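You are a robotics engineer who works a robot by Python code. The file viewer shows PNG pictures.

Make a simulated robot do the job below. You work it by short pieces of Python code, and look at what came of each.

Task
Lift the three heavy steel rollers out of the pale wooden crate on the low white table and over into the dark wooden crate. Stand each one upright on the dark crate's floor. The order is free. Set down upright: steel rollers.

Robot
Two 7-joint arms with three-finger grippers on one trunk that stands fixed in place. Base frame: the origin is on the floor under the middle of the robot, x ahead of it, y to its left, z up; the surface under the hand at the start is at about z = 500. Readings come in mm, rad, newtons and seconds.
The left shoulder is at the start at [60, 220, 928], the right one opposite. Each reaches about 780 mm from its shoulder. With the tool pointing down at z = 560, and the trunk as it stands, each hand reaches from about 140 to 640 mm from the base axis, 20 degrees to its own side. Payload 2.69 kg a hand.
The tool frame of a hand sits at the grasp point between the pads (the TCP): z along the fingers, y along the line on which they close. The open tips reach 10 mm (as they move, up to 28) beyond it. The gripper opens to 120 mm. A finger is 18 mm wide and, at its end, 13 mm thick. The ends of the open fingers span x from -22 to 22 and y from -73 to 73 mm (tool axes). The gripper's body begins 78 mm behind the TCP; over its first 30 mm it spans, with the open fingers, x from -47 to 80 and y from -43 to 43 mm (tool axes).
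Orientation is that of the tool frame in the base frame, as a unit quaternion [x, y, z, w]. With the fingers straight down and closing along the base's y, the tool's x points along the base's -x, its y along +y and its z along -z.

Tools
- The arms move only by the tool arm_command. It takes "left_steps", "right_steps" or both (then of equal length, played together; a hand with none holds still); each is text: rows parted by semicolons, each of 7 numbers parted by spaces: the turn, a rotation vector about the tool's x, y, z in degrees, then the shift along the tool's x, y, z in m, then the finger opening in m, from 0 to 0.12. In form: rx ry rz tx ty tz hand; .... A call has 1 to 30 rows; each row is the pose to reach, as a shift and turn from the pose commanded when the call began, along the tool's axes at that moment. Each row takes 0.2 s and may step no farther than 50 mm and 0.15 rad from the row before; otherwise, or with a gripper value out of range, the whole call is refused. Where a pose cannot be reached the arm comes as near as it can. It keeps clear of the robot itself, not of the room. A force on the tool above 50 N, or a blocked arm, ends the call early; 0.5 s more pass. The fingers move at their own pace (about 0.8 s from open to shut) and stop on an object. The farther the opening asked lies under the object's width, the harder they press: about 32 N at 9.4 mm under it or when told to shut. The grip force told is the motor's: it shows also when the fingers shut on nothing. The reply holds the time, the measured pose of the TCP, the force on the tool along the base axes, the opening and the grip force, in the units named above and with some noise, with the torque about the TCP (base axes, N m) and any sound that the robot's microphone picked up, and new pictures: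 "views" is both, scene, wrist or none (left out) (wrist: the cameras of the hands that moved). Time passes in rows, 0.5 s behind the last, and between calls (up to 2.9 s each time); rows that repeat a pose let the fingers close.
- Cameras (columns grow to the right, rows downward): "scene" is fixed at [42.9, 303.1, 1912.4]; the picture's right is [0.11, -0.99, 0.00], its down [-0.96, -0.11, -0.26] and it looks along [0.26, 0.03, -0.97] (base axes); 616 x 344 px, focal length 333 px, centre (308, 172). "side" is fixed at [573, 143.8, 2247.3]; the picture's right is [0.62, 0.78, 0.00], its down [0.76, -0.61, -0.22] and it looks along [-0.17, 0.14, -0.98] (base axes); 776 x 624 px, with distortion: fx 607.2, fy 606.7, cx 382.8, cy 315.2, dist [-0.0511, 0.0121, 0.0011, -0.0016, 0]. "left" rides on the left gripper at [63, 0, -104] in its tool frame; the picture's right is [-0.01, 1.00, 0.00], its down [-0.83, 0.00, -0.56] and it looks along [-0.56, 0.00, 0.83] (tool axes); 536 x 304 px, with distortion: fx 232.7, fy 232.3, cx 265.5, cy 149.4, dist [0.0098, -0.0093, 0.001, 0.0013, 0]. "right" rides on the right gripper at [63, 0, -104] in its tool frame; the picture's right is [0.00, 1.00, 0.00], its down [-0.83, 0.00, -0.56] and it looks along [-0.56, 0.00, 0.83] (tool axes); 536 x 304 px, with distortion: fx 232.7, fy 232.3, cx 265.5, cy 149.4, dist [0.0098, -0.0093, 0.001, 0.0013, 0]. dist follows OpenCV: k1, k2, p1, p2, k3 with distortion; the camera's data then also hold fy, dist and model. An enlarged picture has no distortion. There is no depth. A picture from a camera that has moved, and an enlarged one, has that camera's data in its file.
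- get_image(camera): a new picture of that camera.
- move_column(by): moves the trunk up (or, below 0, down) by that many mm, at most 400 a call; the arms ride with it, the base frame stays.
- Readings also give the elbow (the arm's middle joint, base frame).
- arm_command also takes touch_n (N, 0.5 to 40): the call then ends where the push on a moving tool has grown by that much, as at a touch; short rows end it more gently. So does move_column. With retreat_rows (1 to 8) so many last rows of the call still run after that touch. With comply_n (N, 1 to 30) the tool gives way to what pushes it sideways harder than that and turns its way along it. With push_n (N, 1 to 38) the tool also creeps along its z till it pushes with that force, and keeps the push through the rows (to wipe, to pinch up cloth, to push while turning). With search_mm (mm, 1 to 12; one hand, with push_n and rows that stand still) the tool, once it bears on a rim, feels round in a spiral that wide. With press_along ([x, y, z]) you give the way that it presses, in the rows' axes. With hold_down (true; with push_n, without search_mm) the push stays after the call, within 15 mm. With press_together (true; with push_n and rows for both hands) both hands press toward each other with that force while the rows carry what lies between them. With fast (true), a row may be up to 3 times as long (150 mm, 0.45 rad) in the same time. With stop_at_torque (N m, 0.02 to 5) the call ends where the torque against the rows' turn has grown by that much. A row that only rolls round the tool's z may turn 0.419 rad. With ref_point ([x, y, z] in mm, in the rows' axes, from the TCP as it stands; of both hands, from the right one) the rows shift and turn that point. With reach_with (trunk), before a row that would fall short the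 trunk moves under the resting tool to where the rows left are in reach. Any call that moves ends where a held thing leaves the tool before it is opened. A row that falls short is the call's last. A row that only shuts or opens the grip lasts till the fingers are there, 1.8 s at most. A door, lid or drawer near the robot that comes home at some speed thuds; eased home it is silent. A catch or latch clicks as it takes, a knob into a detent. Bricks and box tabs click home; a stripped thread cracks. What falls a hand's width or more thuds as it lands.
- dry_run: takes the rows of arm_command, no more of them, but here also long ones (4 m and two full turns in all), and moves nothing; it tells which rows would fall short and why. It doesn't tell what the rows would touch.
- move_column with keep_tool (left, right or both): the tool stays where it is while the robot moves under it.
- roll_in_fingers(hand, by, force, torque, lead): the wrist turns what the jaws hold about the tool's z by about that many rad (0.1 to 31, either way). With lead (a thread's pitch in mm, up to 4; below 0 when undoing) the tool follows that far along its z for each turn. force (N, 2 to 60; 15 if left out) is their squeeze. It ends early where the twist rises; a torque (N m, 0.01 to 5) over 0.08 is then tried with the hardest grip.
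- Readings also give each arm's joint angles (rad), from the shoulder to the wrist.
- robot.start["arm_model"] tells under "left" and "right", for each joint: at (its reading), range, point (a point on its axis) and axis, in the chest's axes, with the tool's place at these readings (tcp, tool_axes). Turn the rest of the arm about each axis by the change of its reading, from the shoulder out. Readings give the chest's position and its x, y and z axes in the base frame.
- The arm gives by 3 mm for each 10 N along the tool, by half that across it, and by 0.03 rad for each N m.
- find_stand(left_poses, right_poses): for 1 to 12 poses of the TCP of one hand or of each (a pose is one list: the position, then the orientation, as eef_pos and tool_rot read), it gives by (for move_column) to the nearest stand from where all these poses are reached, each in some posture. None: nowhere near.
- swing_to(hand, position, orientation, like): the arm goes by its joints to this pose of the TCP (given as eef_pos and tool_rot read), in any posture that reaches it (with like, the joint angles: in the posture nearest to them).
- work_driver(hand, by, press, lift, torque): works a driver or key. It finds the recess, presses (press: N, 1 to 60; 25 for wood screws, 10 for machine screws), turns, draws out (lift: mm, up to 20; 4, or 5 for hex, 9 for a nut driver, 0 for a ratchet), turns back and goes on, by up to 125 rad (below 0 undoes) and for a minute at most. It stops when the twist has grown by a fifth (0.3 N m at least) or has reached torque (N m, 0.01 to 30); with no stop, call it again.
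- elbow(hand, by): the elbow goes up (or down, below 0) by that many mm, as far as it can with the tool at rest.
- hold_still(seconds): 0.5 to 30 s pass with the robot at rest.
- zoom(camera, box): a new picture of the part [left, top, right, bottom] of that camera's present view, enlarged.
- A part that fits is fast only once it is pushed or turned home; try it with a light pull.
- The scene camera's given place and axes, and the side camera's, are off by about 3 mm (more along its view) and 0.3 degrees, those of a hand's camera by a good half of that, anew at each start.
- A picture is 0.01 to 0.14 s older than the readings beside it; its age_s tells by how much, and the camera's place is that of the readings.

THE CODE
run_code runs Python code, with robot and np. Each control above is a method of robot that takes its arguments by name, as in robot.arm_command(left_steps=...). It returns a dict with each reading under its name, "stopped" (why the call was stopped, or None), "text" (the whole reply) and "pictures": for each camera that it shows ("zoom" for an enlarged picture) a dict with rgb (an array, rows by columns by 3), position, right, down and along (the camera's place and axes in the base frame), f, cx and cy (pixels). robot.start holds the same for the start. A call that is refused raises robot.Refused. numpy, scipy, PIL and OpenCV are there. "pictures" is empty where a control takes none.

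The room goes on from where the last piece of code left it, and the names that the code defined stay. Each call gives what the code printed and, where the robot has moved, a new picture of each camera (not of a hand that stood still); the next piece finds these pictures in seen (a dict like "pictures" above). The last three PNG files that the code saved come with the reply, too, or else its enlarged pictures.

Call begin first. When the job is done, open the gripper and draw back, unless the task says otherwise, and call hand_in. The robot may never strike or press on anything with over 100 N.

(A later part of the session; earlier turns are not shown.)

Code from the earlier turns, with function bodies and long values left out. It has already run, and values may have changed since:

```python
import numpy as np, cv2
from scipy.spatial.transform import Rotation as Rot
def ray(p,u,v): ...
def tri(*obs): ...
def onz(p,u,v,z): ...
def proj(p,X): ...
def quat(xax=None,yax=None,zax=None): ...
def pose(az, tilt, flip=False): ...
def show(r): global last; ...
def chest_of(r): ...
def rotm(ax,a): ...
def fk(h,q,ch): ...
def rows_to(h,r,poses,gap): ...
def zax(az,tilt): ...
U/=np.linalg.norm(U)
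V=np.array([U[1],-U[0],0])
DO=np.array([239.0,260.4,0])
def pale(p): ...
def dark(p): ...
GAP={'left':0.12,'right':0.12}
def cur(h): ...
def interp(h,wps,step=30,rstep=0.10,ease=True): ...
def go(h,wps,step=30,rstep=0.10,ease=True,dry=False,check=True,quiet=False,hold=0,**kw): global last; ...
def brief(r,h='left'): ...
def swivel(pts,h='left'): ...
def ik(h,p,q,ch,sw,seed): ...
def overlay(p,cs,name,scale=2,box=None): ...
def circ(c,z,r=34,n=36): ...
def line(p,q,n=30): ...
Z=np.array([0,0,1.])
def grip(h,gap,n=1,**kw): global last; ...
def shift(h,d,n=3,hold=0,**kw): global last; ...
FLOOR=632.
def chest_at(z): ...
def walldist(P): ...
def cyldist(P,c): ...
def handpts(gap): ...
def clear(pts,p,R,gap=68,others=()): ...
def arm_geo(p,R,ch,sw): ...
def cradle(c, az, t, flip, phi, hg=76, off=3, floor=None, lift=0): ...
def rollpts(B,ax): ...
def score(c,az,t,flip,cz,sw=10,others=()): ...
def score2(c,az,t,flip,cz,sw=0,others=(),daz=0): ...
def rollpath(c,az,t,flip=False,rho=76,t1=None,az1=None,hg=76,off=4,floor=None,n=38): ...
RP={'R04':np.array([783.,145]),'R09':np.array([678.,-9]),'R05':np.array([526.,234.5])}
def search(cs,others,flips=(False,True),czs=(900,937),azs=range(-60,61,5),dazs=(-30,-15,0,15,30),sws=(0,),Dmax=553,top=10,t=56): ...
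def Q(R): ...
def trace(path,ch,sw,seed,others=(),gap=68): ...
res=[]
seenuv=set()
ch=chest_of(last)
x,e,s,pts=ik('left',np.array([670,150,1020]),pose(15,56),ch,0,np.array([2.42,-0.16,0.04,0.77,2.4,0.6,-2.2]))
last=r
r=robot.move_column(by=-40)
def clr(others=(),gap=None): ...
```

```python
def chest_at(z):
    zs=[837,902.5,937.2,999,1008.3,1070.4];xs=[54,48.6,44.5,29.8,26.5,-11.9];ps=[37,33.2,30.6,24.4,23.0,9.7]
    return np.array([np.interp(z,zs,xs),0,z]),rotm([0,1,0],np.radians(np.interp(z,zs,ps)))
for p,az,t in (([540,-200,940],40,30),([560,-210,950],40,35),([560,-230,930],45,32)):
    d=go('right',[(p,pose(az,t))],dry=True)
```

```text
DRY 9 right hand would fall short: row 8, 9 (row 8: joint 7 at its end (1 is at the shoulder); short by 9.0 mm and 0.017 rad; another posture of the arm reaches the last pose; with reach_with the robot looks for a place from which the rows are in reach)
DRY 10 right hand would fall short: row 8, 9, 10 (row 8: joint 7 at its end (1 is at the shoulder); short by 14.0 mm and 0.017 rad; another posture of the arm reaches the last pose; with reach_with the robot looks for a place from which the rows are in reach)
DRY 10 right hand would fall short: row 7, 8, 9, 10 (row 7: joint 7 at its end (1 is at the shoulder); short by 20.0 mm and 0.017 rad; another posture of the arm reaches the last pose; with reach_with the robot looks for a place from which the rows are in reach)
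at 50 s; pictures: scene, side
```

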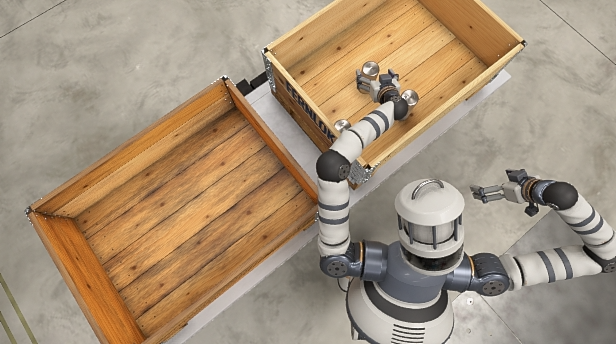

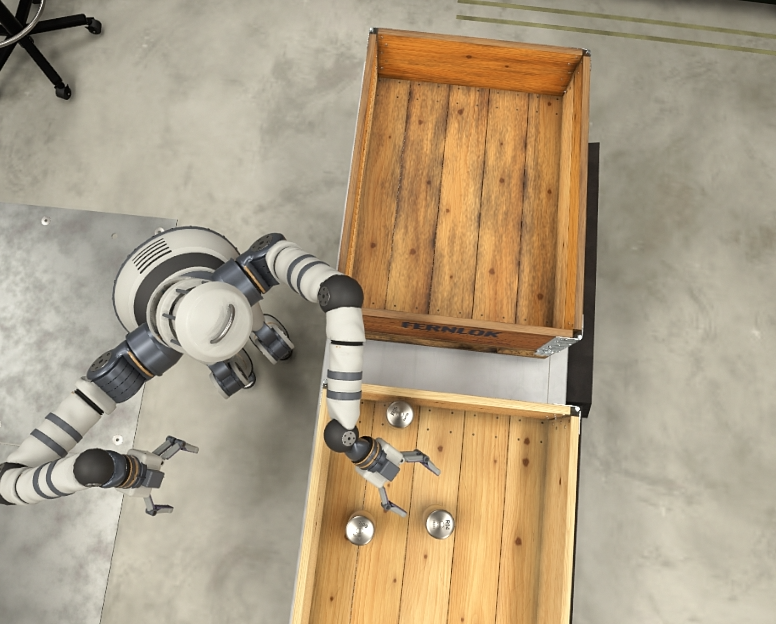

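```python
ch=chest_of(last)
pr=np.array([570,-190,1000.]);qr=pose(52,82,True)
x,e,s,pts=ik('right',pr,qr,ch,55,np.array([2.6,0.8,1.3,1.3,2.0,0.8,0.3]));print(x,e,s,pts[3])
r=go('right',[([380,-260,1000],pose(30,40))])
r=robot.swing_to(hand='right',position=list(pr),orientation=list(map(float,qr)),like=list(map(float,x)));last=r;brief(r,'right')
r=go('left',[([745,142,850],pose(5,56))]);clr(RP.values())
```

```text
[ 2.88   1.095  1.074  1.659  2.862  0.488 -0.965] 0.98373196903543 83.88494790666057 [ 190.143 -465.99   985.238]
t 51.3 stop None [ 379.2 -259.1 1000.9] tilt 39.6 az 29.8 yz -0.009 F [0.3, 0.8, -1.0] T [0.02, 0.01, -0.03] gap 119.9 0.1 
     q [2.721, 1.218, 2.044, 1.983, 1.96, 1.728, -2.714] el [164.8, -482.9, 972.6] chest [48.5, 1.7, 902.7]
   >> right joints allow a turn about the tool's z of: [5.76, -0.349]
t 53.6 stop None [ 570.1 -189.8  999.2] tilt 82.0 az 51.9 yz 0.003 F [-0.5, -0.1, 0.2] T [0.01, 0.02, -0.03] gap 119.9 0.1 
     q [2.822, 1.108, 1.164, 1.663, 2.77, 0.497, -0.892] el [193.8, -468.9, 976.4] chest [49.0, -0.0, 902.2]
t 55.2 stop None [745.  142.  849.1] tilt 56.3 az 5.2 yz -0.001 F [0.7, 1.2, -0.3] T [0.01, -0.04, -0.01] gap 99.6 0.0 
     q [2.611, 0.229, 0.942, 1.059, 1.326, 0.773, -1.962] el [332.6, 263.3, 1003.2] chest [49.0, -0.0, 902.7]
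   >> left joints allow a turn about the tool's z of: [1.047, -5.236]
   clr arm/hand/other/floor [ 80. 126.  58. 191.] D 512 sw 53 fk-meas [-0.6  0.3  1.9]
at 55 s; pictures: scene, right, left, side
```

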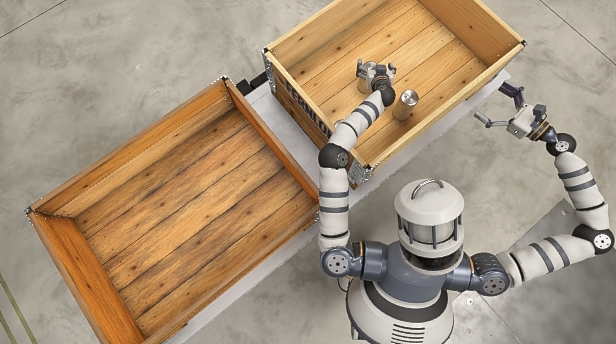

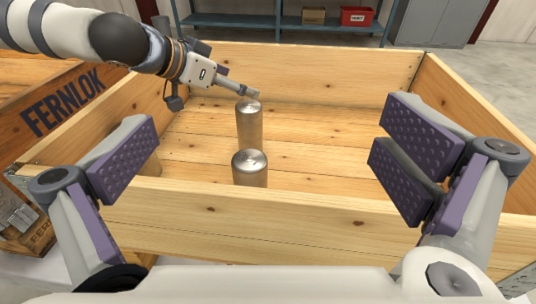

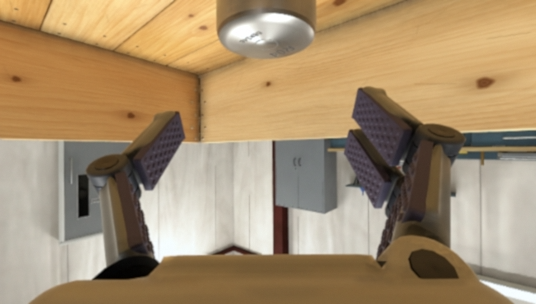

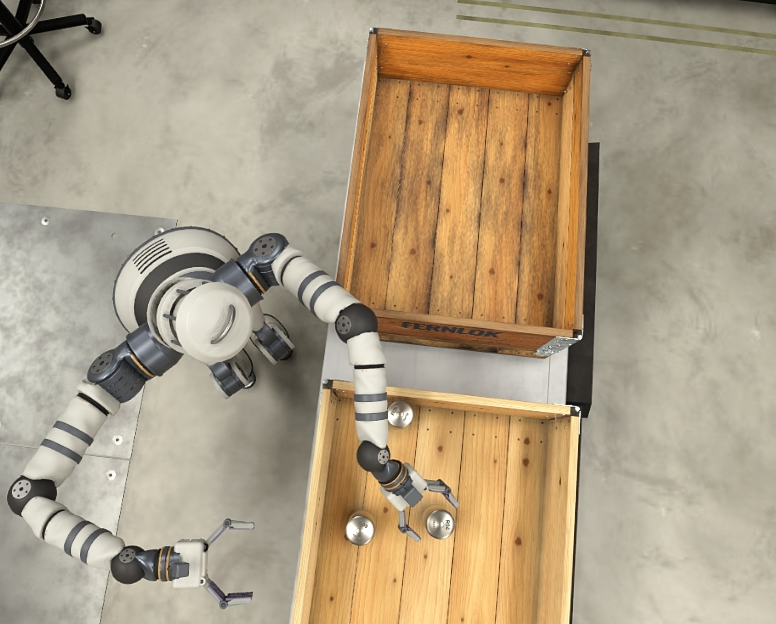

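```python
r=robot.elbow(hand='left',by=45);last=r;brief(r);clr(RP.values())
L1=robot.zoom(camera='left',box=[196,0,336,80])['pictures']['zoom']
R1=robot.zoom(camera='right',box=[170,80,330,190])['pictures']['zoom']
overlay(L1,[circ(RP['R04'],778,33)],'o1.png')
overlay(R1,[circ(RP['R04'],778,33),circ(RP['R04'],632,34),circ(RP['R09'],778,33)],'o2.png')
```

```text
t 56.4 stop None [745.3 141.8 849.5] tilt 56.3 az 4.4 yz -0.004 F [-0.9, -0.5, 0.2] T [0.04, -0.02, 0.01] gap 99.6 0.0 
     q [2.786, 0.016, 0.41, 1.065, 1.82, 0.459, -1.967] el [315.4, 210.8, 1042.4] chest [48.1, -0.5, 902.6]
   clr arm/hand/other/floor [102. 127.  58. 191.] D 511 sw 20 fk-meas [-1.5 -0.1  0.6]
at 56 s; pictures: scene, side, o1.png, o2.png
```

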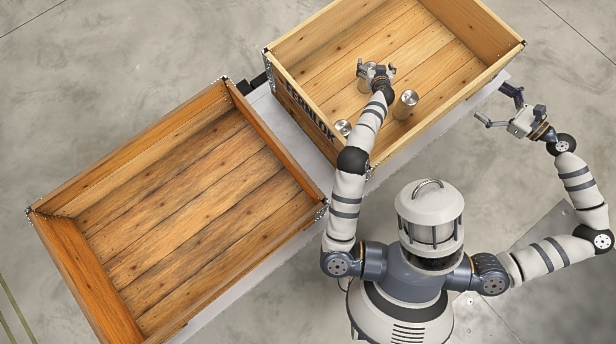

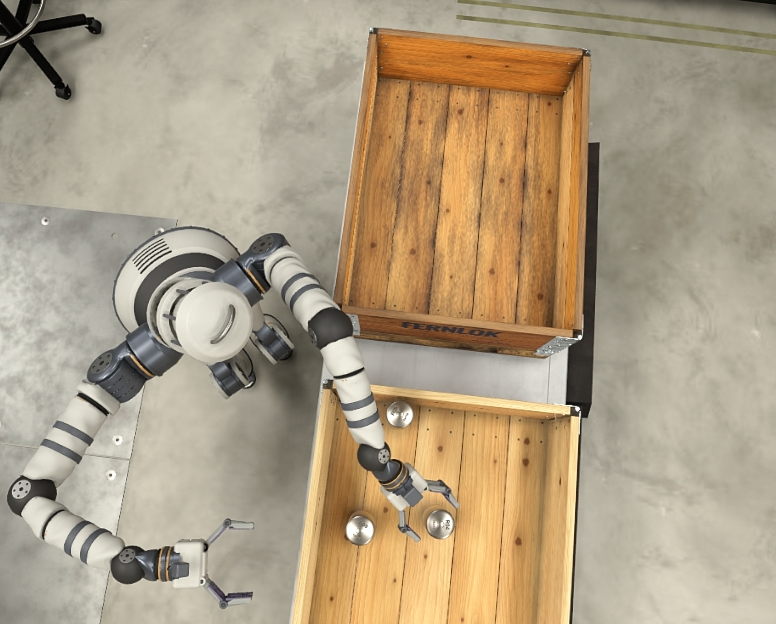

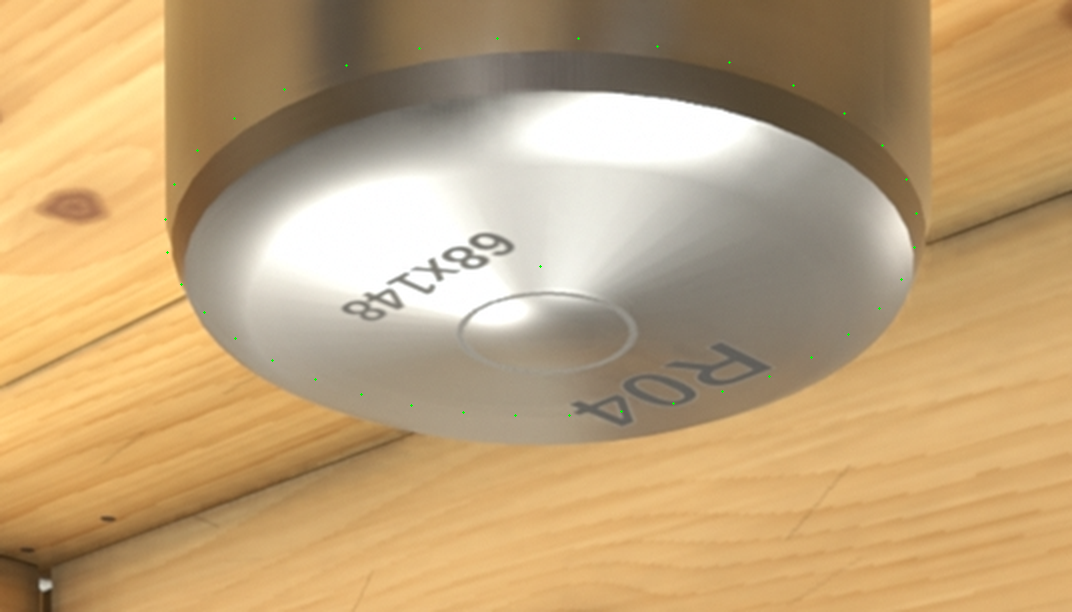

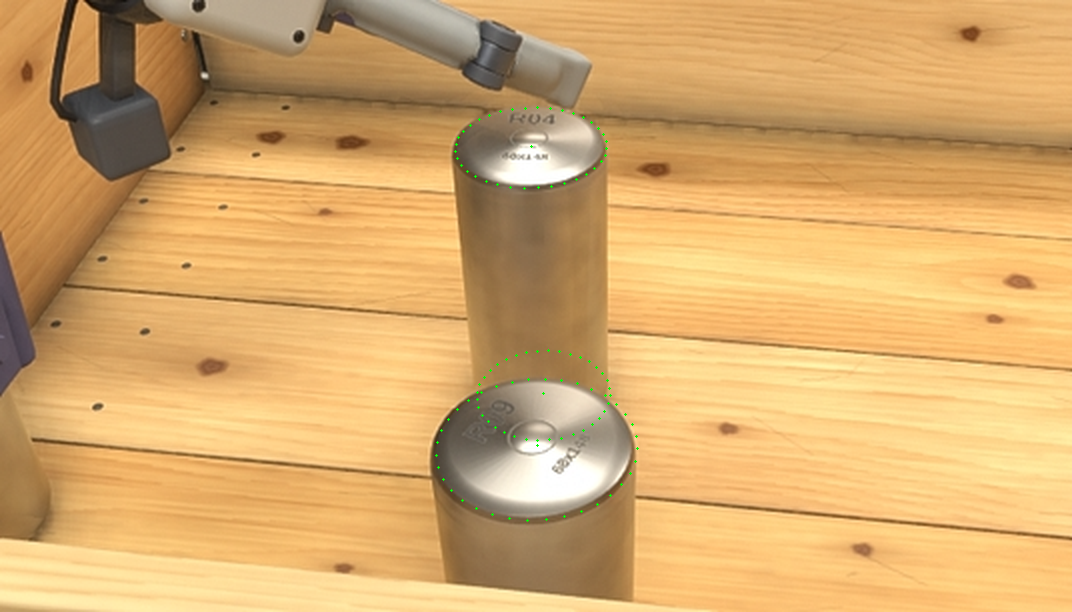

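```python
RP['R04']=np.array([783.,145.6])
path=rollpath(RP['R04'],4,56,t1=58,az1=28)
p0,R0=path[0][:2];back=np.array([np.cos(np.radians(4)),np.sin(np.radians(4)),0])
oth=[RP['R05'],RP['R09']]
r=go('left',[(p0-18*back+Z*90,Q(R0))],step=20);clr(oth)
r=go('left',[(p0-16*back+Z*45,Q(R0))],step=10,touch_n=5);clr(oth)
```

```text
t 57.7 stop None [761.6 142.2 799.8] tilt 56.0 az 4.2 yz -0.001 F [0.0, 0.3, 1.0] T [0.0, 0.02, -0.01] gap 99.6 0.0 
     q [2.651, -0.021, 0.353, 0.969, 1.789, 0.391, -1.916] el [336.4, 203.0, 1007.1] chest [48.5, -0.6, 902.7]
   >> left joints allow a turn about the tool's z of: [1.047, -5.411]
   clr arm/hand/other/floor [ 90. 137.  62. 142.] D 522 sw 17 fk-meas [-1.  -0.1 -0.8]
t 60.0 stop None [763.  145.2 755.3] tilt 56.1 az 4.0 yz -0.002 F [0.0, -0.1, 0.2] T [0.01, -0.05, 0.03] gap 99.6 0.0 
     q [2.576, -0.063, 0.255, 0.962, 1.677, 0.311, -1.724] el [341.0, 192.9, 984.2] chest [48.5, -0.6, 902.7]
   >> left joints allow a turn about the tool's z of: [1.222, -5.411]
   clr arm/hand/other/floor [ 67. 141.  62.  97.] D 523 sw 12 fk-meas [-0.4 -0.5 -0.4]
at 60 s; pictures: scene, left, side
```

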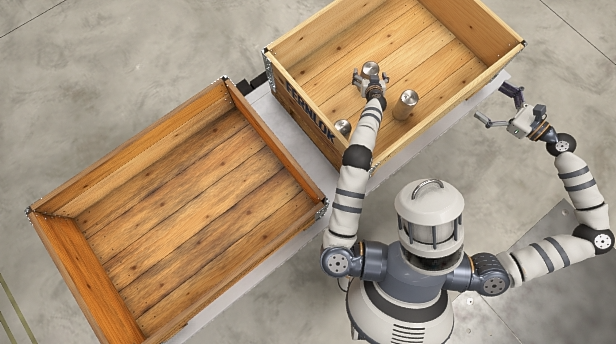

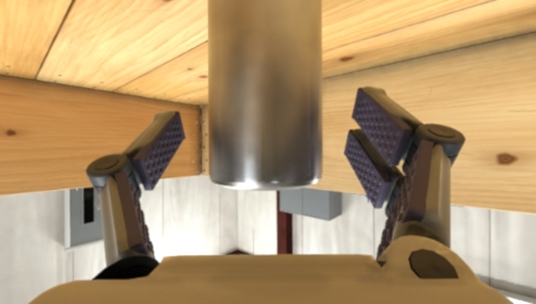

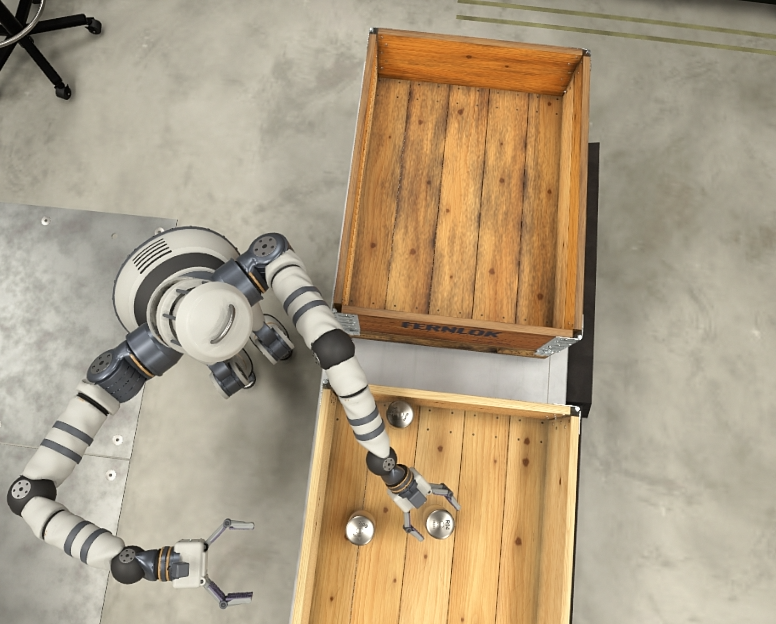

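```python
r=go('left',[(p0-14*back,Q(R0))],step=10,touch_n=5);clr(oth)
if not r['stopped']:
    r=go('left',[(p0,Q(R0))],step=5,touch_n=4,views='wrist');clr(oth)
R1=robot.zoom(camera='right',box=[40,20,330,190])['pictures']['zoom']
```

```text
t 62.4 stop None [767.8 145.5 710.9] tilt 55.6 az 4.1 yz -0.002 F [1.1, 0.5, -0.3] T [0.01, 0.0, -0.02] gap 99.6 0.0 
     q [2.468, -0.105, 0.169, 0.89, 1.639, 0.257, -1.62] el [348.0, 182.9, 956.7] chest [48.4, -0.6, 903.2]
   >> left joints allow a turn about the tool's z of: [1.396, -5.411]
   clr arm/hand/other/floor [ 39. 144.  57.  53.] D 530 sw 7 fk-meas [-1.8 -0.3  0.2]
t 64.0 stop None [777.2 144.3 709.1] tilt 56.1 az 3.5 yz -0.002 F [0.3, -0.7, 0.8] T [0.0, 0.02, -0.02] gap 99.6 0.1 
     q [2.407, -0.077, 0.244, 0.784, 1.703, 0.288, -1.78] el [352.8, 190.7, 940.6] chest [48.3, -0.6, 903.2]
   >> left joints allow a turn about the tool's z of: [1.222, -5.411]
   clr arm/hand/other/floor [ 31. 151.  54.  51.] D 539 sw 13 fk-meas [-0.9  0.6  0.5]
at 64 s; pictures: scene, left, side, 279_zoom.png
```

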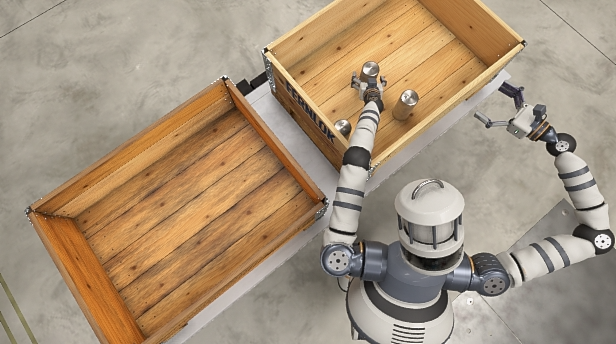

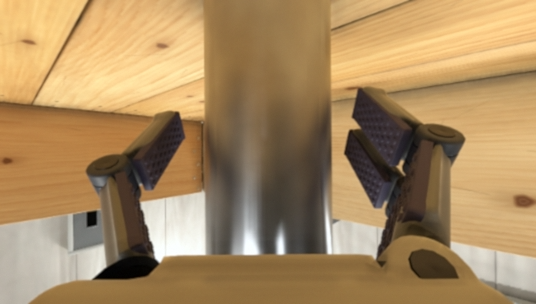

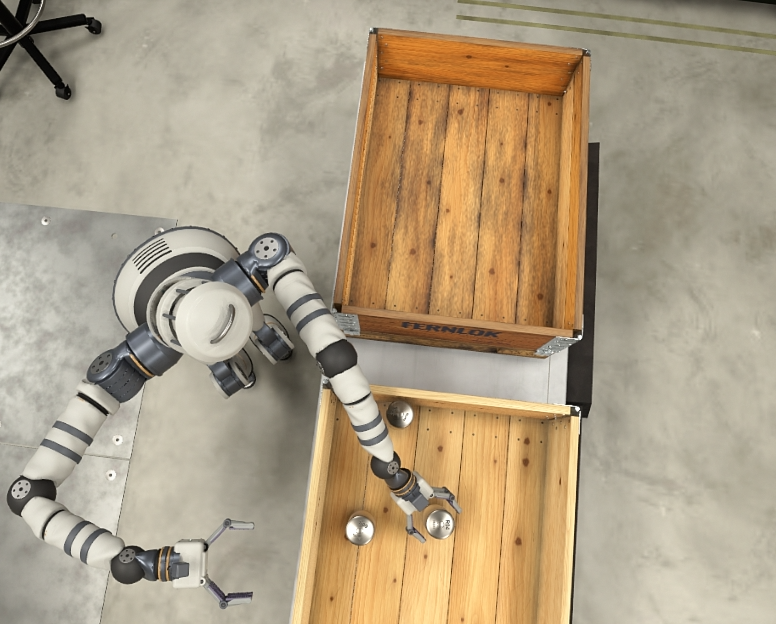

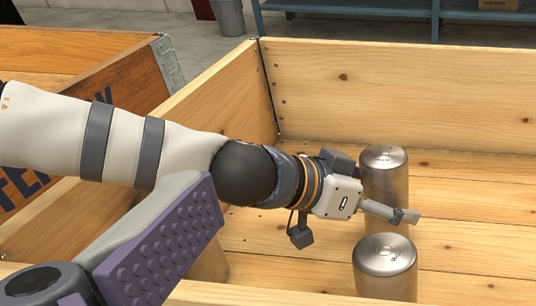

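```python
r=shift('left',[3.3,1.3,1.0],n=2,hold=1)
r=grip('left',0.078,2)
r=grip('left',0.066,2)
r=grip('left',0.0,3)
R1=robot.zoom(camera='right',box=[190,80,300,170])['pictures']['zoom']
A1=robot.zoom(camera='side',box=[360,450,490,560])['pictures']['zoom']
```

```text
t 64.6 stop None [779.6 146.6 710.4] tilt 56.1 az 3.8 yz 0.001 F [0.5, 0.3, 0.2] T [-0.04, 0.01, 0.01] gap 99.6 0.1 
     q [2.396, -0.068, 0.269, 0.759, 1.723, 0.3, -1.829] el [352.4, 193.1, 936.9] chest [48.3, -0.6, 903.2]
   >> left joints allow a turn about the tool's z of: [1.222, -5.411]
t 65.6 stop None [780.  146.3 710.5] tilt 56.1 az 3.6 yz 0.000 F [0.4, 0.5, -0.2] T [-0.02, -0.03, 0.0] gap 77.8 0.1 
     q [2.393, -0.066, 0.274, 0.754, 1.726, 0.304, -1.838] el [354.5, 192.5, 934.7] chest [48.4, -0.6, 903.2]
   >> left joints allow a turn about the tool's z of: [1.222, -5.411]
t 66.6 stop None [780.  146.2 710.6] tilt 56.1 az 3.8 yz 0.001 F [0.1, 0.9, 0.6] T [0.04, -0.03, -0.04] gap 67.2 5.6 
     q [2.393, -0.066, 0.274, 0.756, 1.724, 0.304, -1.838] el [354.5, 192.5, 934.7] chest [48.3, -0.6, 903.2]
   >> left joints allow a turn about the tool's z of: [1.222, -5.411]
t 67.8 stop None [779.9 146.2 710.6] tilt 56.1 az 3.8 yz 0.001 F [-0.4, 0.2, 3.1] T [-0.02, 0.01, -0.01] gap 67.2 31.0 
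     q [2.393, -0.068, 0.272, 0.756, 1.723, 0.302, -1.833] el [354.5, 192.5, 934.7] chest [48.2, -0.6, 903.2]
   >> left joints allow a turn about the tool's z of: [1.222, -5.411]
at 68 s; pictures: scene, left, side, 285_zoom.png, 286_zoom.png
```

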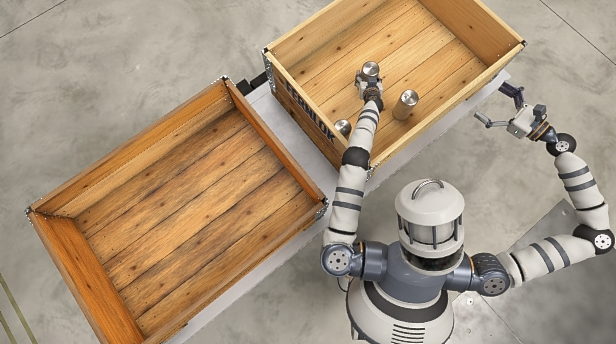

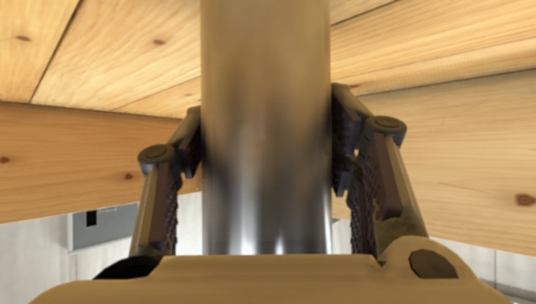

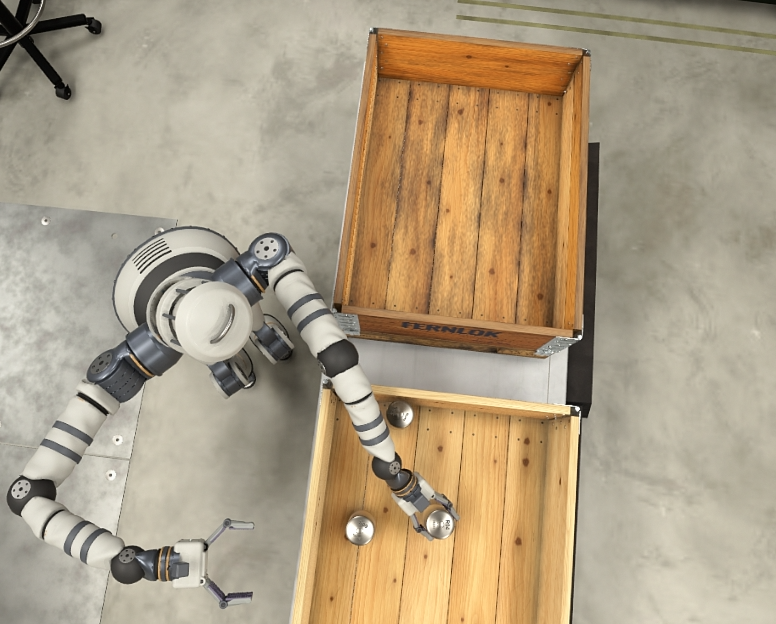

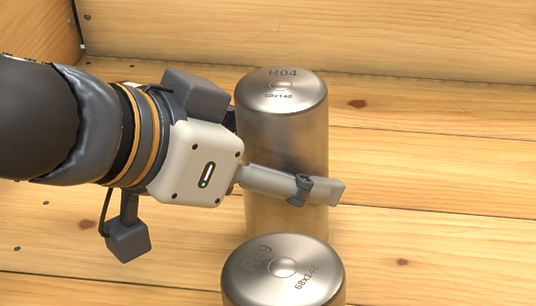

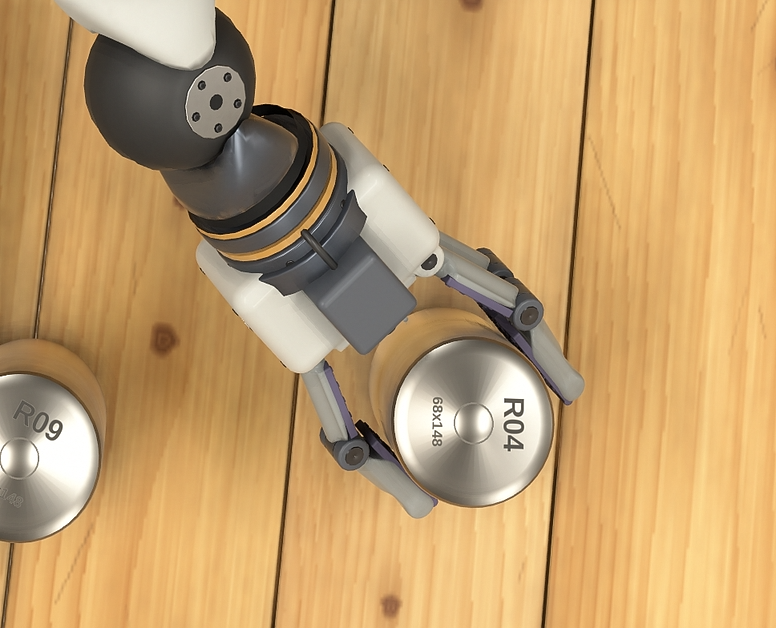

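```python
def rollpath(c,az,t,flip=False,rho=76,t1=None,az1=None,hg=76,off=4,floor=None,n=38):
    fl=FLOOR if floor is None else floor
    t1=t if t1 is None else t1;az1=az if az1 is None else az1
    R0=Rot.from_quat(pose(az,t,flip)).as_matrix();B=np.array([c[0],c[1],fl],float)
    p=B+hg*Z-off*R0[:,2];bt=R0.T@(B-p);at=R0.T@Z
    sg=1 if flip else -1
    def Rs(s): return Rot.from_quat(pose(az+(az1-az)*s,t+(t1-t)*s,flip)).as_matrix()@rotm([0,0,1],sg*np.radians(rho*s))
    def low(R):
        ax=R@at;d=-Z+ax*ax[2];d/=np.linalg.norm(d)
        return min([bt+32*(R.T@d),bt+34*(R.T@d)+2*at],key=lambda e:(R@e)[2])
    out=[(p.copy(),R0,B,Z)];Rp=R0
    for i in range(1,n+1):
        R=Rs(i/n);e=low(Rs((i-0.5)/n))
        p=p+Rp@e-R@e;p[2]=fl-(R@low(R))[2];Rp=R
        out.append((p.copy(),R,p+R@bt,R@at))
    return out
def rel_rows(path,i,j,corr,h='left',hold=2):
    # rows along the nominal path from index i to j, relative to the commanded pose; corr (mm, base) is blended in
    pi,Ri=path[i][:2];idx=list(range(i+1,j+1)) if j>i else list(range(i-1,j-1,-1));rows=[]
    for k,m in enumerate(idx):
        d=Ri.T@(path[m][0]-pi+np.array(corr)*(k+1)/len(idx))/1000
        rv=np.degrees(Rot.from_matrix(Ri.T@path[m][1]).as_rotvec())
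        rows.append(' '.join('%.5f'%x for x in [*rv,*d,GAP[h]]))
    return '; '.join(rows+[rows[-1]]*hold)
def load_target(R,W=41.4): return min(W,0.66*31/np.sqrt(1-R[2,1]**2))
def step_path(path,i,j,oth,Lt=None,views=None):
    global last
    F=np.array(last['left_contact_force']);Lt=load_target(path[j][1]) if Lt is None else Lt
    corr=np.array([np.clip(0.18*F[0],-2,2),np.clip(0.12*F[1],-2,2),np.clip(0.22*(Lt+F[2]),-3,3)])
    kw={'views':views} if views else {}
    r=robot.arm_command(left_steps=rel_rows(path,i,j,corr),**kw);last=r
    p,q=cur('left');R=Rot.from_quat(q).as_matrix()
    print(j,'stop',r['stopped'],'p',p,'dev',(p-path[j][0]).round(1),'rot dev',np.degrees(Rot.from_matrix(path[j][1].T@R).as_rotvec()).round(1),'yz %.2f'%R[2,1],'F',r['left_contact_force'],'Lt %.0f'%Lt,'T',r['left_wrist_torque'],'gap',r['left_finger_gap'])
    for l in r['text'].splitlines():
        if not l.startswith(('t:','left','right','trunk','chest')): print('   >>',l)
    clr(oth);return r
path=rollpath([783.3,146.4],3.8,56.1,t1=58,az1=28,hg=76.4)
print(robot.dry_run(left_steps=rel_rows(path[::2],0,19,[0,0,0]))['text'])
r=shift('left',[0,0,4.5],n=3,hold=3)
for i in range(0,12,4):
    r=step_path(path,i,i+4,oth)
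    if r['stopped'] or abs(r['left_finger_gap']-67.3)>2: break
R1=robot.zoom(camera='right',box=[170,80,300,170])['pictures']['zoom']
```

```text
every row is in reach
t 69.1 stop None [780.  146.2 710.6] tilt 55.8 az 3.5 yz -0.001 F [-3.3, -0.7, -5.3] T [-0.01, -0.02, -0.04] gap 67.2 30.8 
     q [2.393, -0.061, 0.288, 0.752, 1.733, 0.311, -1.862] el [352.6, 195.9, 937.8] chest [48.6, -0.5, 903.2]
   >> left joints allow a turn about the tool's z of: [1.047, -5.411]
4 stop None p [783.5 149.5 726.2] dev [ 1.3 -6.  12.4] rot dev [-0.1 -0.3  1. ] yz -0.10 F [3.3, -9.6, 5.4] Lt 21 T [0.46, 0.02, -0.02] gap 70.4
   clr arm/hand/other/floor [ 36. 149.  66.  57.] D 545 sw 16 fk-meas [-0.3 -0.7 -0.4]
at 71 s; pictures: scene, left, side, 291_zoom.png
```

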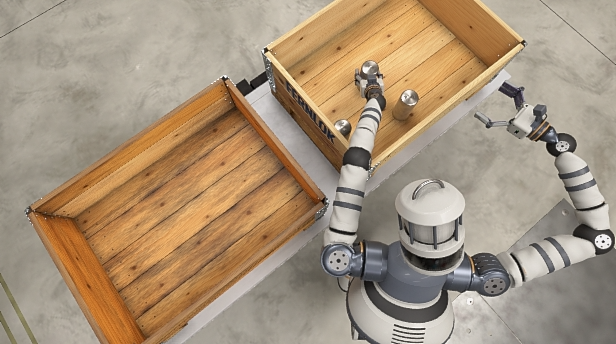

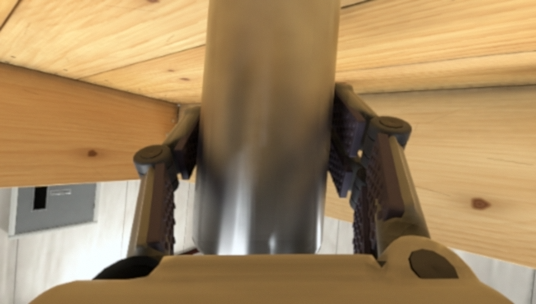

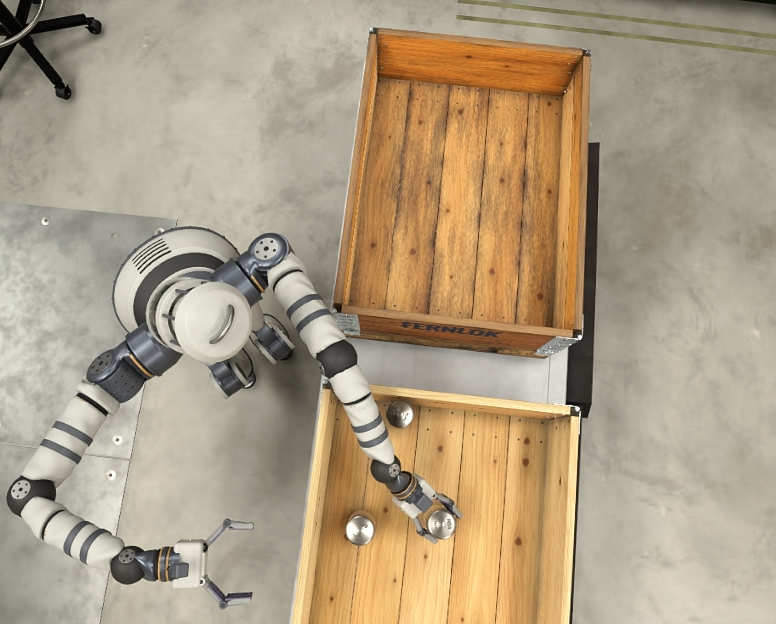

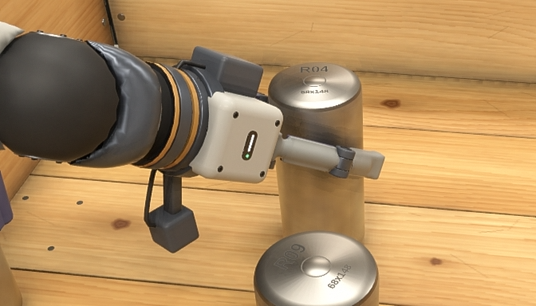

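```python
p,q=cur('left')
r=go('left',[([780.5,146.4,723],Q(path[0][1]))],step=1.5,rstep=0.03,ease=False,check=False,hold=2)
r=grip('left',0.070,2)
r=grip('left',0.082,2)
r=go('left',[(path[0][0],Q(path[0][1]))],step=4,check=False,hold=2,views='wrist')
A1=robot.zoom(camera='side',box=[360,450,490,560])['pictures']['zoom']
```

```text
t 73.1 stop None [780.  148.2 723.3] tilt 56.2 az 3.8 yz -0.013 F [4.2, -10.0, 8.4] T [0.14, -0.02, 0.27] gap 67.9 28.5 
     q [2.417, -0.052, 0.302, 0.768, 1.724, 0.318, -1.843] el [351.0, 198.4, 941.2] chest [48.5, -0.7, 903.4]
   >> left joints allow a turn about the tool's z of: [1.047, -5.411]
t 74.8 stop None [780.1 148.2 723.5] tilt 56.5 az 3.6 yz -0.014 F [0.3, 0.1, -1.1] T [0.04, -0.01, 0.0] gap 69.8 0.1 
     q [2.419, -0.054, 0.302, 0.77, 1.721, 0.319, -1.84] el [354.3, 194.9, 945.1] chest [49.8, -1.7, 902.9]
   >> left joints allow a turn about the tool's z of: [1.047, -5.411]
t 75.8 stop None [780.1 148.2 723.5] tilt 56.5 az 3.8 yz -0.013 F [-0.2, 0.3, 0.8] T [-0.02, 0.0, -0.02] gap 81.8 0.1 
     q [2.419, -0.054, 0.302, 0.77, 1.721, 0.319, -1.84] el [354.3, 194.9, 945.1] chest [49.8, -1.7, 902.9]
   >> left joints allow a turn about the tool's z of: [1.047, -5.411]
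t 77.4 stop None [779.5 150.4 705.7] tilt 55.7 az 3.8 yz -0.001 F [-0.9, -0.1, 0.0] T [0.03, 0.01, -0.04] gap 81.8 0.1 
     q [2.389, -0.056, 0.278, 0.766, 1.689, 0.297, -1.808] el [356.3, 196.9, 935.7] chest [49.8, -1.7, 902.9]
   >> left joints allow a turn about the tool's z of: [1.047, -5.411]
at 77 s; pictures: scene, left, side, 297_zoom.png
```

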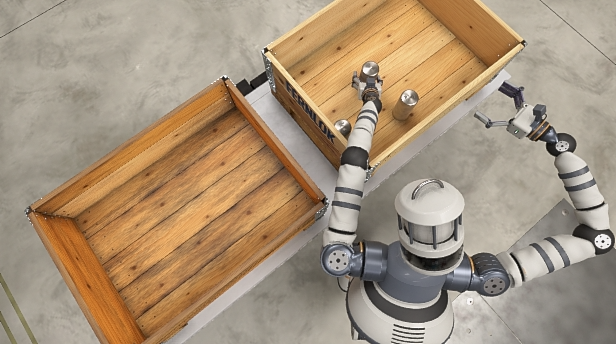

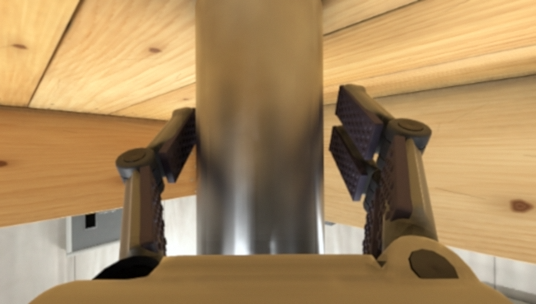

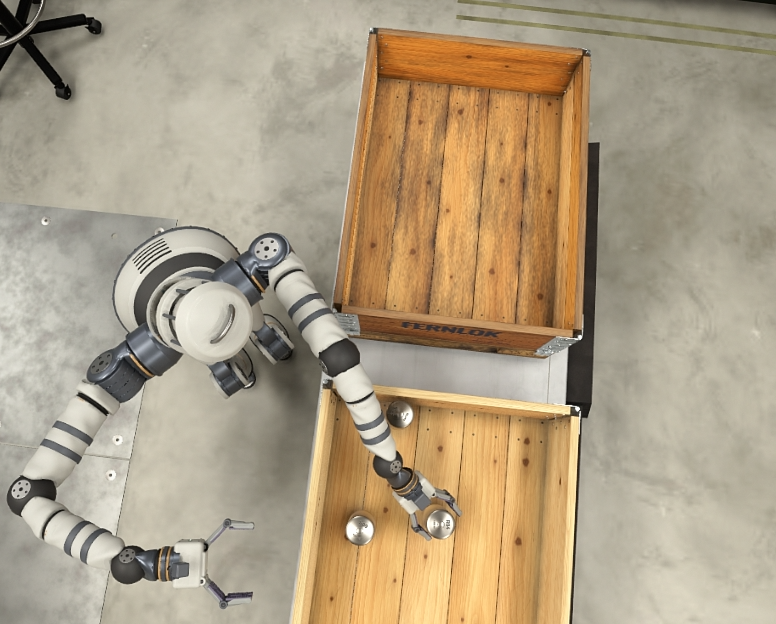

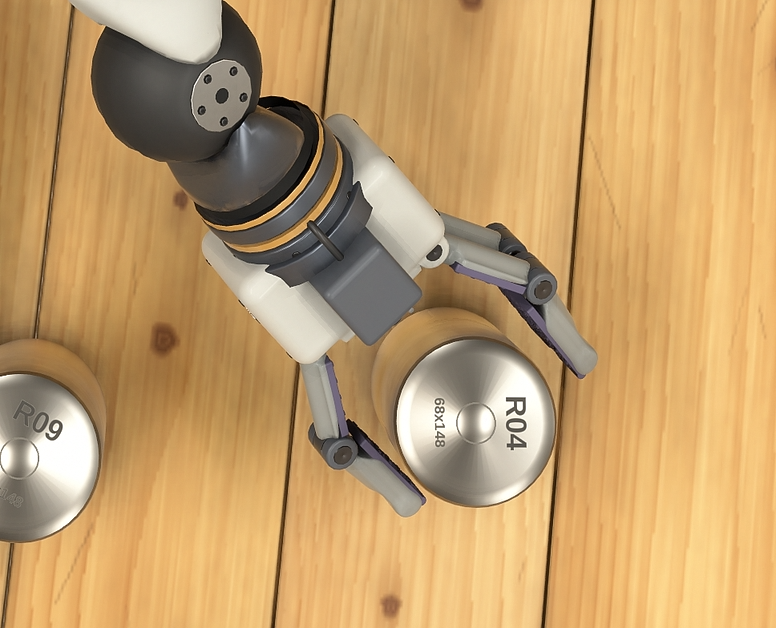

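```python
def roller_from_cam(p=None,row=20):
    # axis of an upright roller from its two outline edges in the left hand camera
    p=p or robot.get_image(camera='left')['pictures']['left']
    return p
def sh(d,n=2,hold=2,rv=(0,0,0),**kw):
    global last
    p,q=cur('left');R=Rot.from_quat(q).as_matrix()
    rows=[' '.join('%.5f'%x for x in [*(R.T@np.array(rv,float)*(k+1)/n),*(R.T@np.array(d,float)*(k+1)/n/1000),GAP['left']]) for k in range(n)]
    r=robot.arm_command(left_steps='; '.join(rows+[rows[-1]]*hold),**kw);last=r;one(r);return r
def one(r):
    R=Rot.from_quat(r['left_tool_rot']).as_matrix()
    print('t',r['t'],r['stopped'],np.array(r['left_eef_pos']),'tilt %.1f az %.1f yz %.3f'%(np.degrees(np.arccos(-R[2,2])),np.degrees(np.arctan2(R[1,2],R[0,2])),R[2,1]),'F',r['left_contact_force'],'T',r['left_wrist_torque'],'gap',r['left_finger_gap'],r['left_finger_force'],'ch',r['chest position'])
    for l in r['text'].splitlines():
        if not l.startswith(('t:','left','right','trunk','chest')): print('   >>',l)
r=sh([0.5,-3.2,4.5],n=3,hold=3)
r=grip('left',0.066,2)
r=grip('left',0.0,2)
for i in range(5):
    r=sh([0,0,2.0],n=2,hold=3)
    if r['left_contact_force'][2]<-19: break
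r=robot.hold_still(seconds=2);last=r;one(r)
r=robot.hold_still(seconds=2);last=r;one(r)
```

```text
t 78.7 None [778.9 147.  710.6] tilt 55.7 az 3.8 yz -0.001 F [0.1, 0.7, 0.1] T [0.02, 0.01, -0.02] gap 81.8 0.0 ch [49.7, -1.7, 902.9]
t 79.7 stop None [778.8 147.3 710.5] tilt 55.2 az 3.9 yz 0.001 F [-0.1, 0.4, 0.1] T [0.06, 0.01, 0.07] gap 67.6 4.2 
     q [2.384, -0.049, 0.325, 0.742, 1.728, 0.332, -1.89] el [353.8, 195.9, 933.1] chest [49.8, -1.7, 902.9]
   >> left joints allow a turn about the tool's z of: [1.047, -5.411]
t 80.7 stop None [778.7 147.3 710.5] tilt 55.6 az 4.0 yz 0.002 F [0.1, -0.4, 0.5] T [0.0, -0.01, -0.05] gap 67.3 30.4 
     q [2.388, -0.054, 0.311, 0.749, 1.716, 0.323, -1.864] el [353.5, 198.6, 931.4] chest [49.7, -1.7, 902.9]
   >> left joints allow a turn about the tool's z of: [1.047, -5.411]
t 81.8 None [778.8 147.3 710.5] tilt 55.4 az 3.8 yz 0.001 F [-2.3, 0.2, -8.6] T [0.04, -0.02, -0.05] gap 67.3 30.3 ch [50.2, -1.6, 902.8]
t 82.9 None [778.8 147.3 710.5] tilt 55.3 az 3.9 yz 0.001 F [-2.7, 0.4, -10.2] T [0.0, 0.0, -0.06] gap 67.3 30.3 ch [50.0, -0.2, 904.6]
t 84.0 None [778.9 147.3 710.6] tilt 55.1 az 4.0 yz 0.003 F [-4.7, 0.2, -13.7] T [0.0, 0.06, -0.07] gap 67.3 30.5 ch [50.1, -0.1, 904.6]
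t 85.1 None [779.  147.3 710.6] tilt 54.9 az 3.9 yz 0.004 F [-5.6, -0.8, -17.0] T [0.08, 0.08, -0.08] gap 67.3 30.4 ch [50.4, -0.1, 904.5]
t 86.2 None [779.  147.2 710.7] tilt 54.8 az 3.9 yz 0.005 F [-2.8, 0.3, -19.8] T [0.14, 0.1, -0.05] gap 67.3 30.5 ch [50.5, 0.5, 903.3]
t 88.2 None [779.  147.2 710.7] tilt 54.8 az 3.9 yz 0.005 F [-3.5, 0.4, -20.3] T [0.12, 0.07, -0.08] gap 67.3 30.2 ch [50.5, 0.5, 903.3]
t 90.2 None [779.1 147.2 710.7] tilt 54.8 az 3.9 yz 0.005 F [-3.3, 0.8, -19.6] T [0.12, 0.11, -0.05] gap 67.3 30.0 ch [50.5, 0.5, 903.3]
at 90 s; pictures: scene, left, side
```

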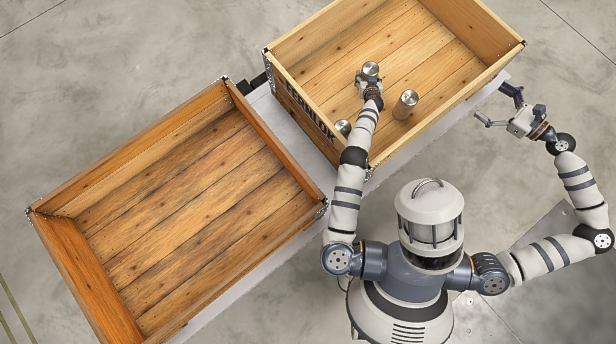

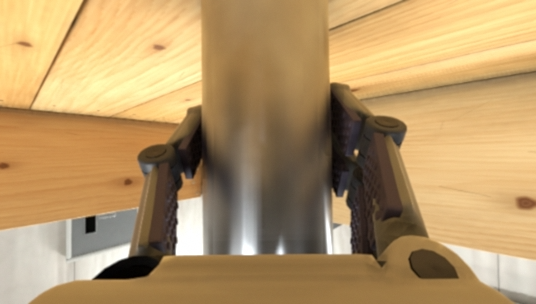

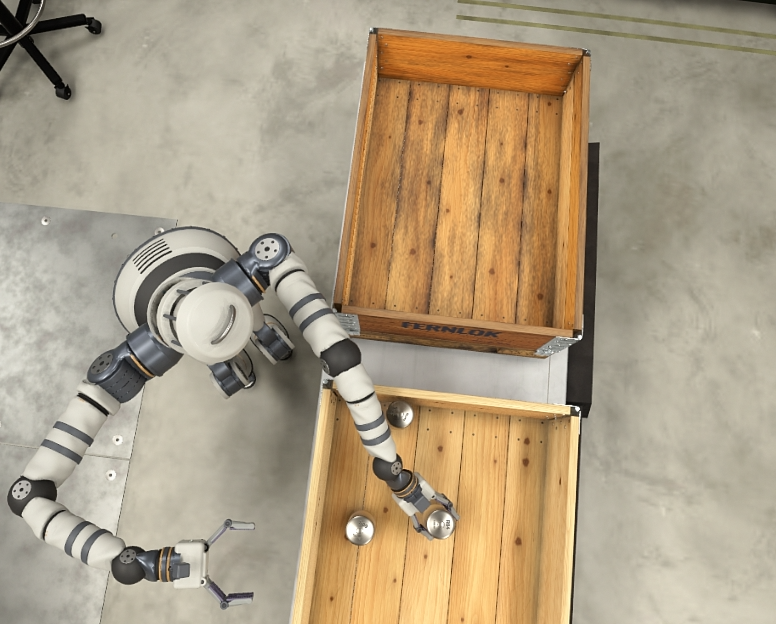

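```python
W_=41.4
def targets(node):
    p,R,B,ax=node;L=load_target(R)
    d=np.array([ax[0],ax[1],0.]);sa=np.linalg.norm(d)
    d=d/sa if sa>0.01 else np.array([R[0,1],R[1,1],0])/np.hypot(R[0,1],R[1,1])
    offs=32*ax[2]-74*sa;h=74*ax[2]+32*sa
    H=(W_-L)*np.clip(offs/h,-0.28,0.28)
    return -(H*d+L*Z)
def step_path(path,i,j,oth,Ft=None,views=None,ff=True,gain=(0.15,0.25,0.3),showclr=False):
    global last
    F=np.array(last['left_contact_force']);Ft=targets(path[j]) if Ft is None else np.array(Ft)
    e=F-Ft
    corr=np.clip(np.array(gain)*e,[-1.5,-1.5,-3],[1.5,1.5,3])
    kw={'views':views} if views else {}
    r=robot.arm_command(left_steps=rel_rows(path,i,j,corr),**kw);last=r
    p,q=cur('left');R=Rot.from_quat(q).as_matrix()
    print(j,r['stopped'],'p',p,'dev',(p-path[j][0]).round(1),'rdev',np.degrees(Rot.from_matrix(path[j][1].T@R).as_rotvec()).round(1),'yz %.2f'%R[2,1],'F',r['left_contact_force'],'Ft',Ft.round(),'T',r['left_wrist_torque'],'gap',r['left_finger_gap'])
    for l in r['text'].splitlines():
        if not l.startswith(('t:','left','right','trunk','chest')): print('   >>',l)
    if showclr: clr(oth)
    return r
path=rollpath([782.4,147.4],3.9,55.0,t1=58,az1=28,hg=76.4,n=76)
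r=sh([-0.7,2.0,0],n=2,hold=3)
for i in range(0,9,3):
    r=step_path(path,i,i+3,oth)
    dev=cur('left')[0]-path[i+3][0]
    if r['stopped'] or abs(r['left_finger_gap']-67.3)>1.2 or abs(dev[2])>4: break
R1=robot.zoom(camera='right',box=[170,80,300,170])['pictures']['zoom']
```

```text
t 91.3 None [779.  147.3 710.7] tilt 54.8 az 3.9 yz 0.005 F [2.6, -5.2, -20.7] T [0.18, 0.12, 0.02] gap 67.3 29.7 ch [51.0, 0.2, 903.3]
3 None p [779.9 151.1 710.6] dev [-0.2  0.5 -1.4] rdev [0.  0.2 0.5] yz -0.04 F [0.4, -6.2, -21.4] Ft [  1.  -6. -20.] T [0.08, 0.12, -0.05] gap 67.3
6 None p [781.5 153.2 712.3] dev [ 0.6 -0.9 -0.8] rdev [-0.   0.1  0.7] yz -0.08 F [0.9, -5.2, -19.8] Ft [  1.  -6. -21.] T [0.18, 0.09, 0.01] gap 67.3
9 None p [782.2 158.1 713.8] dev [ 0.8  0.5 -0.4] rdev [0.2 0.1 0.4] yz -0.13 F [0.9, -3.5, -21.4] Ft [  1.  -6. -21.] T [0.12, 0.07, -0.01] gap 67.3
at 95 s; pictures: scene, left, side, 314_zoom.png
```

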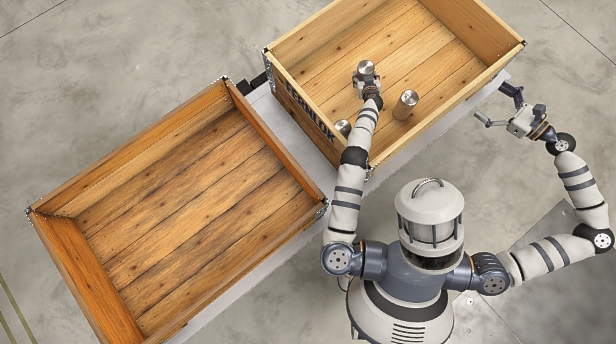

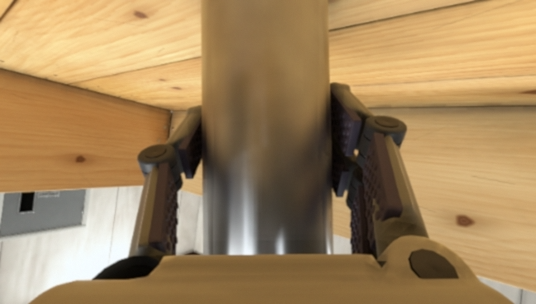

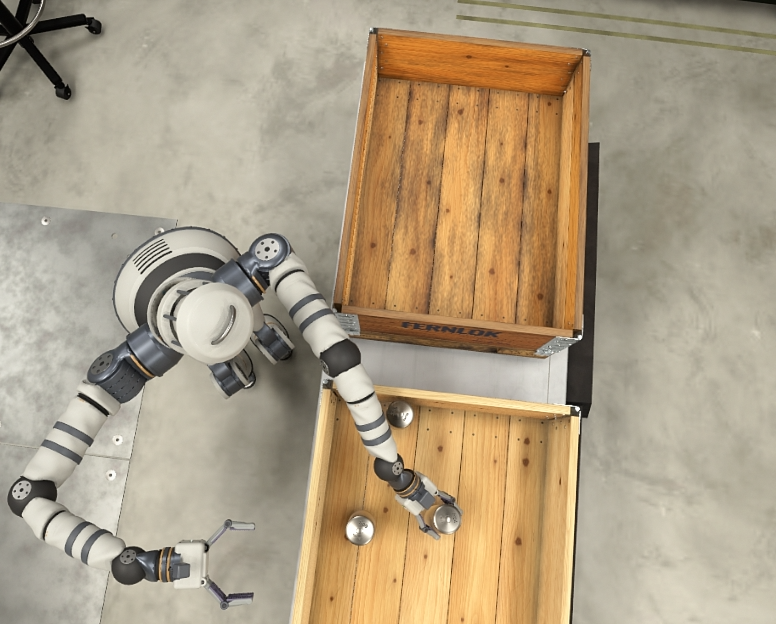

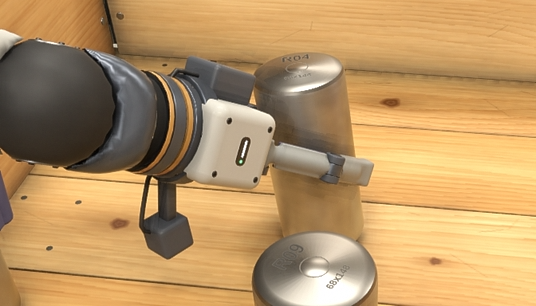

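```python
def run_roll(path,idx,oth,g0=67.3,dz=4.5,**kw):
    for i,j in zip(idx[:-1],idx[1:]):
        r=step_path(path,i,j,oth,**kw)
        dev=cur('left')[0]-path[j][0]
        if r['stopped'] or abs(r['left_finger_gap']-g0)>1.5 or abs(dev[2])>dz:
            print('HALT at',j);clr(oth);return j
    clr(oth);return j
k=run_roll(path,list(range(9,46,4)),oth)
R1=robot.zoom(camera='right',box=[150,70,300,170])['pictures']['zoom']
```

```text
13 None p [782.8 163.6 712.5] dev [ 1.   1.2 -2.8] rdev [0.2 0.5 0.3] yz -0.18 F [1.2, -3.9, -17.8] Ft [  1.  -4. -21.] T [0.06, 0.18, 0.03] gap 67.3
17 None p [782.  168.4 715.1] dev [ 0.2  1.2 -1. ] rdev [0.4 0.2 0.4] yz -0.24 F [1.3, -3.7, -21.5] Ft [  1.  -3. -21.] T [-0.14, 0.12, 0.0] gap 67.3
21 None p [782.1 175.6 716.4] dev [ 0.8  3.7 -0.3] rdev [ 0.2  0.1 -0.1] yz -0.30 F [1.6, -3.4, -27.0] Ft [  1.  -2. -21.] T [-0.16, 0.04, 0.0] gap 67.3
25 None p [781.3 178.3 716.4] dev [ 0.8  1.7 -0.6] rdev [ 0.4 -0.1  0.3] yz -0.35 F [0.7, -1.1, -24.5] Ft [  0.  -1. -22.] T [-0.11, 0.06, 0.04] gap 67.3
29 None p [781.2 183.2 717.1] dev [1.9 2.  0.1] rdev [ 0.3 -0.   0.3] yz -0.40 F [-0.2, 0.8, -24.3] Ft [ -0.   0. -22.] T [0.11, 0.04, 0.04] gap 67.3
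33 None p [780.3 186.1 715.8] dev [ 2.6  0.5 -1. ] rdev [ 0.4 -0.2  0.2] yz -0.45 F [-1.0, 0.4, -23.3] Ft [ -1.   1. -23.] T [-0.02, 0.02, -0.02] gap 67.3
37 None p [778.4 190.  716.5] dev [2.6 0.2 0.2] rdev [ 0.2 -0.2  0.2] yz -0.50 F [2.5, 0.1, -31.5] Ft [ -1.   2. -24.] T [-0.03, -0.17, 0.01] gap 67.3
41 None p [775.2 194.4 715.1] dev [ 1.6  0.5 -0.4] rdev [ 0.1 -0.1  0.1] yz -0.55 F [-0.9, 2.2, -28.1] Ft [ -2.   3. -24.] T [0.01, -0.01, 0.03] gap 67.3
45 None p [772.7 197.8 713.5] dev [ 1.7  0.2 -1. ] rdev [0.3 0.1 0. ] yz -0.59 F [-3.5, 1.8, -24.2] Ft [ -2.   3. -25.] T [-0.14, 0.06, 0.02] gap 67.3
   clr arm/hand/other/floor [ 33. 134.  52.  27.] D 539 sw 5 fk-meas [-0.1  1.1  0.3]
at 106 s; pictures: scene, left, side, 325_zoom.png
```

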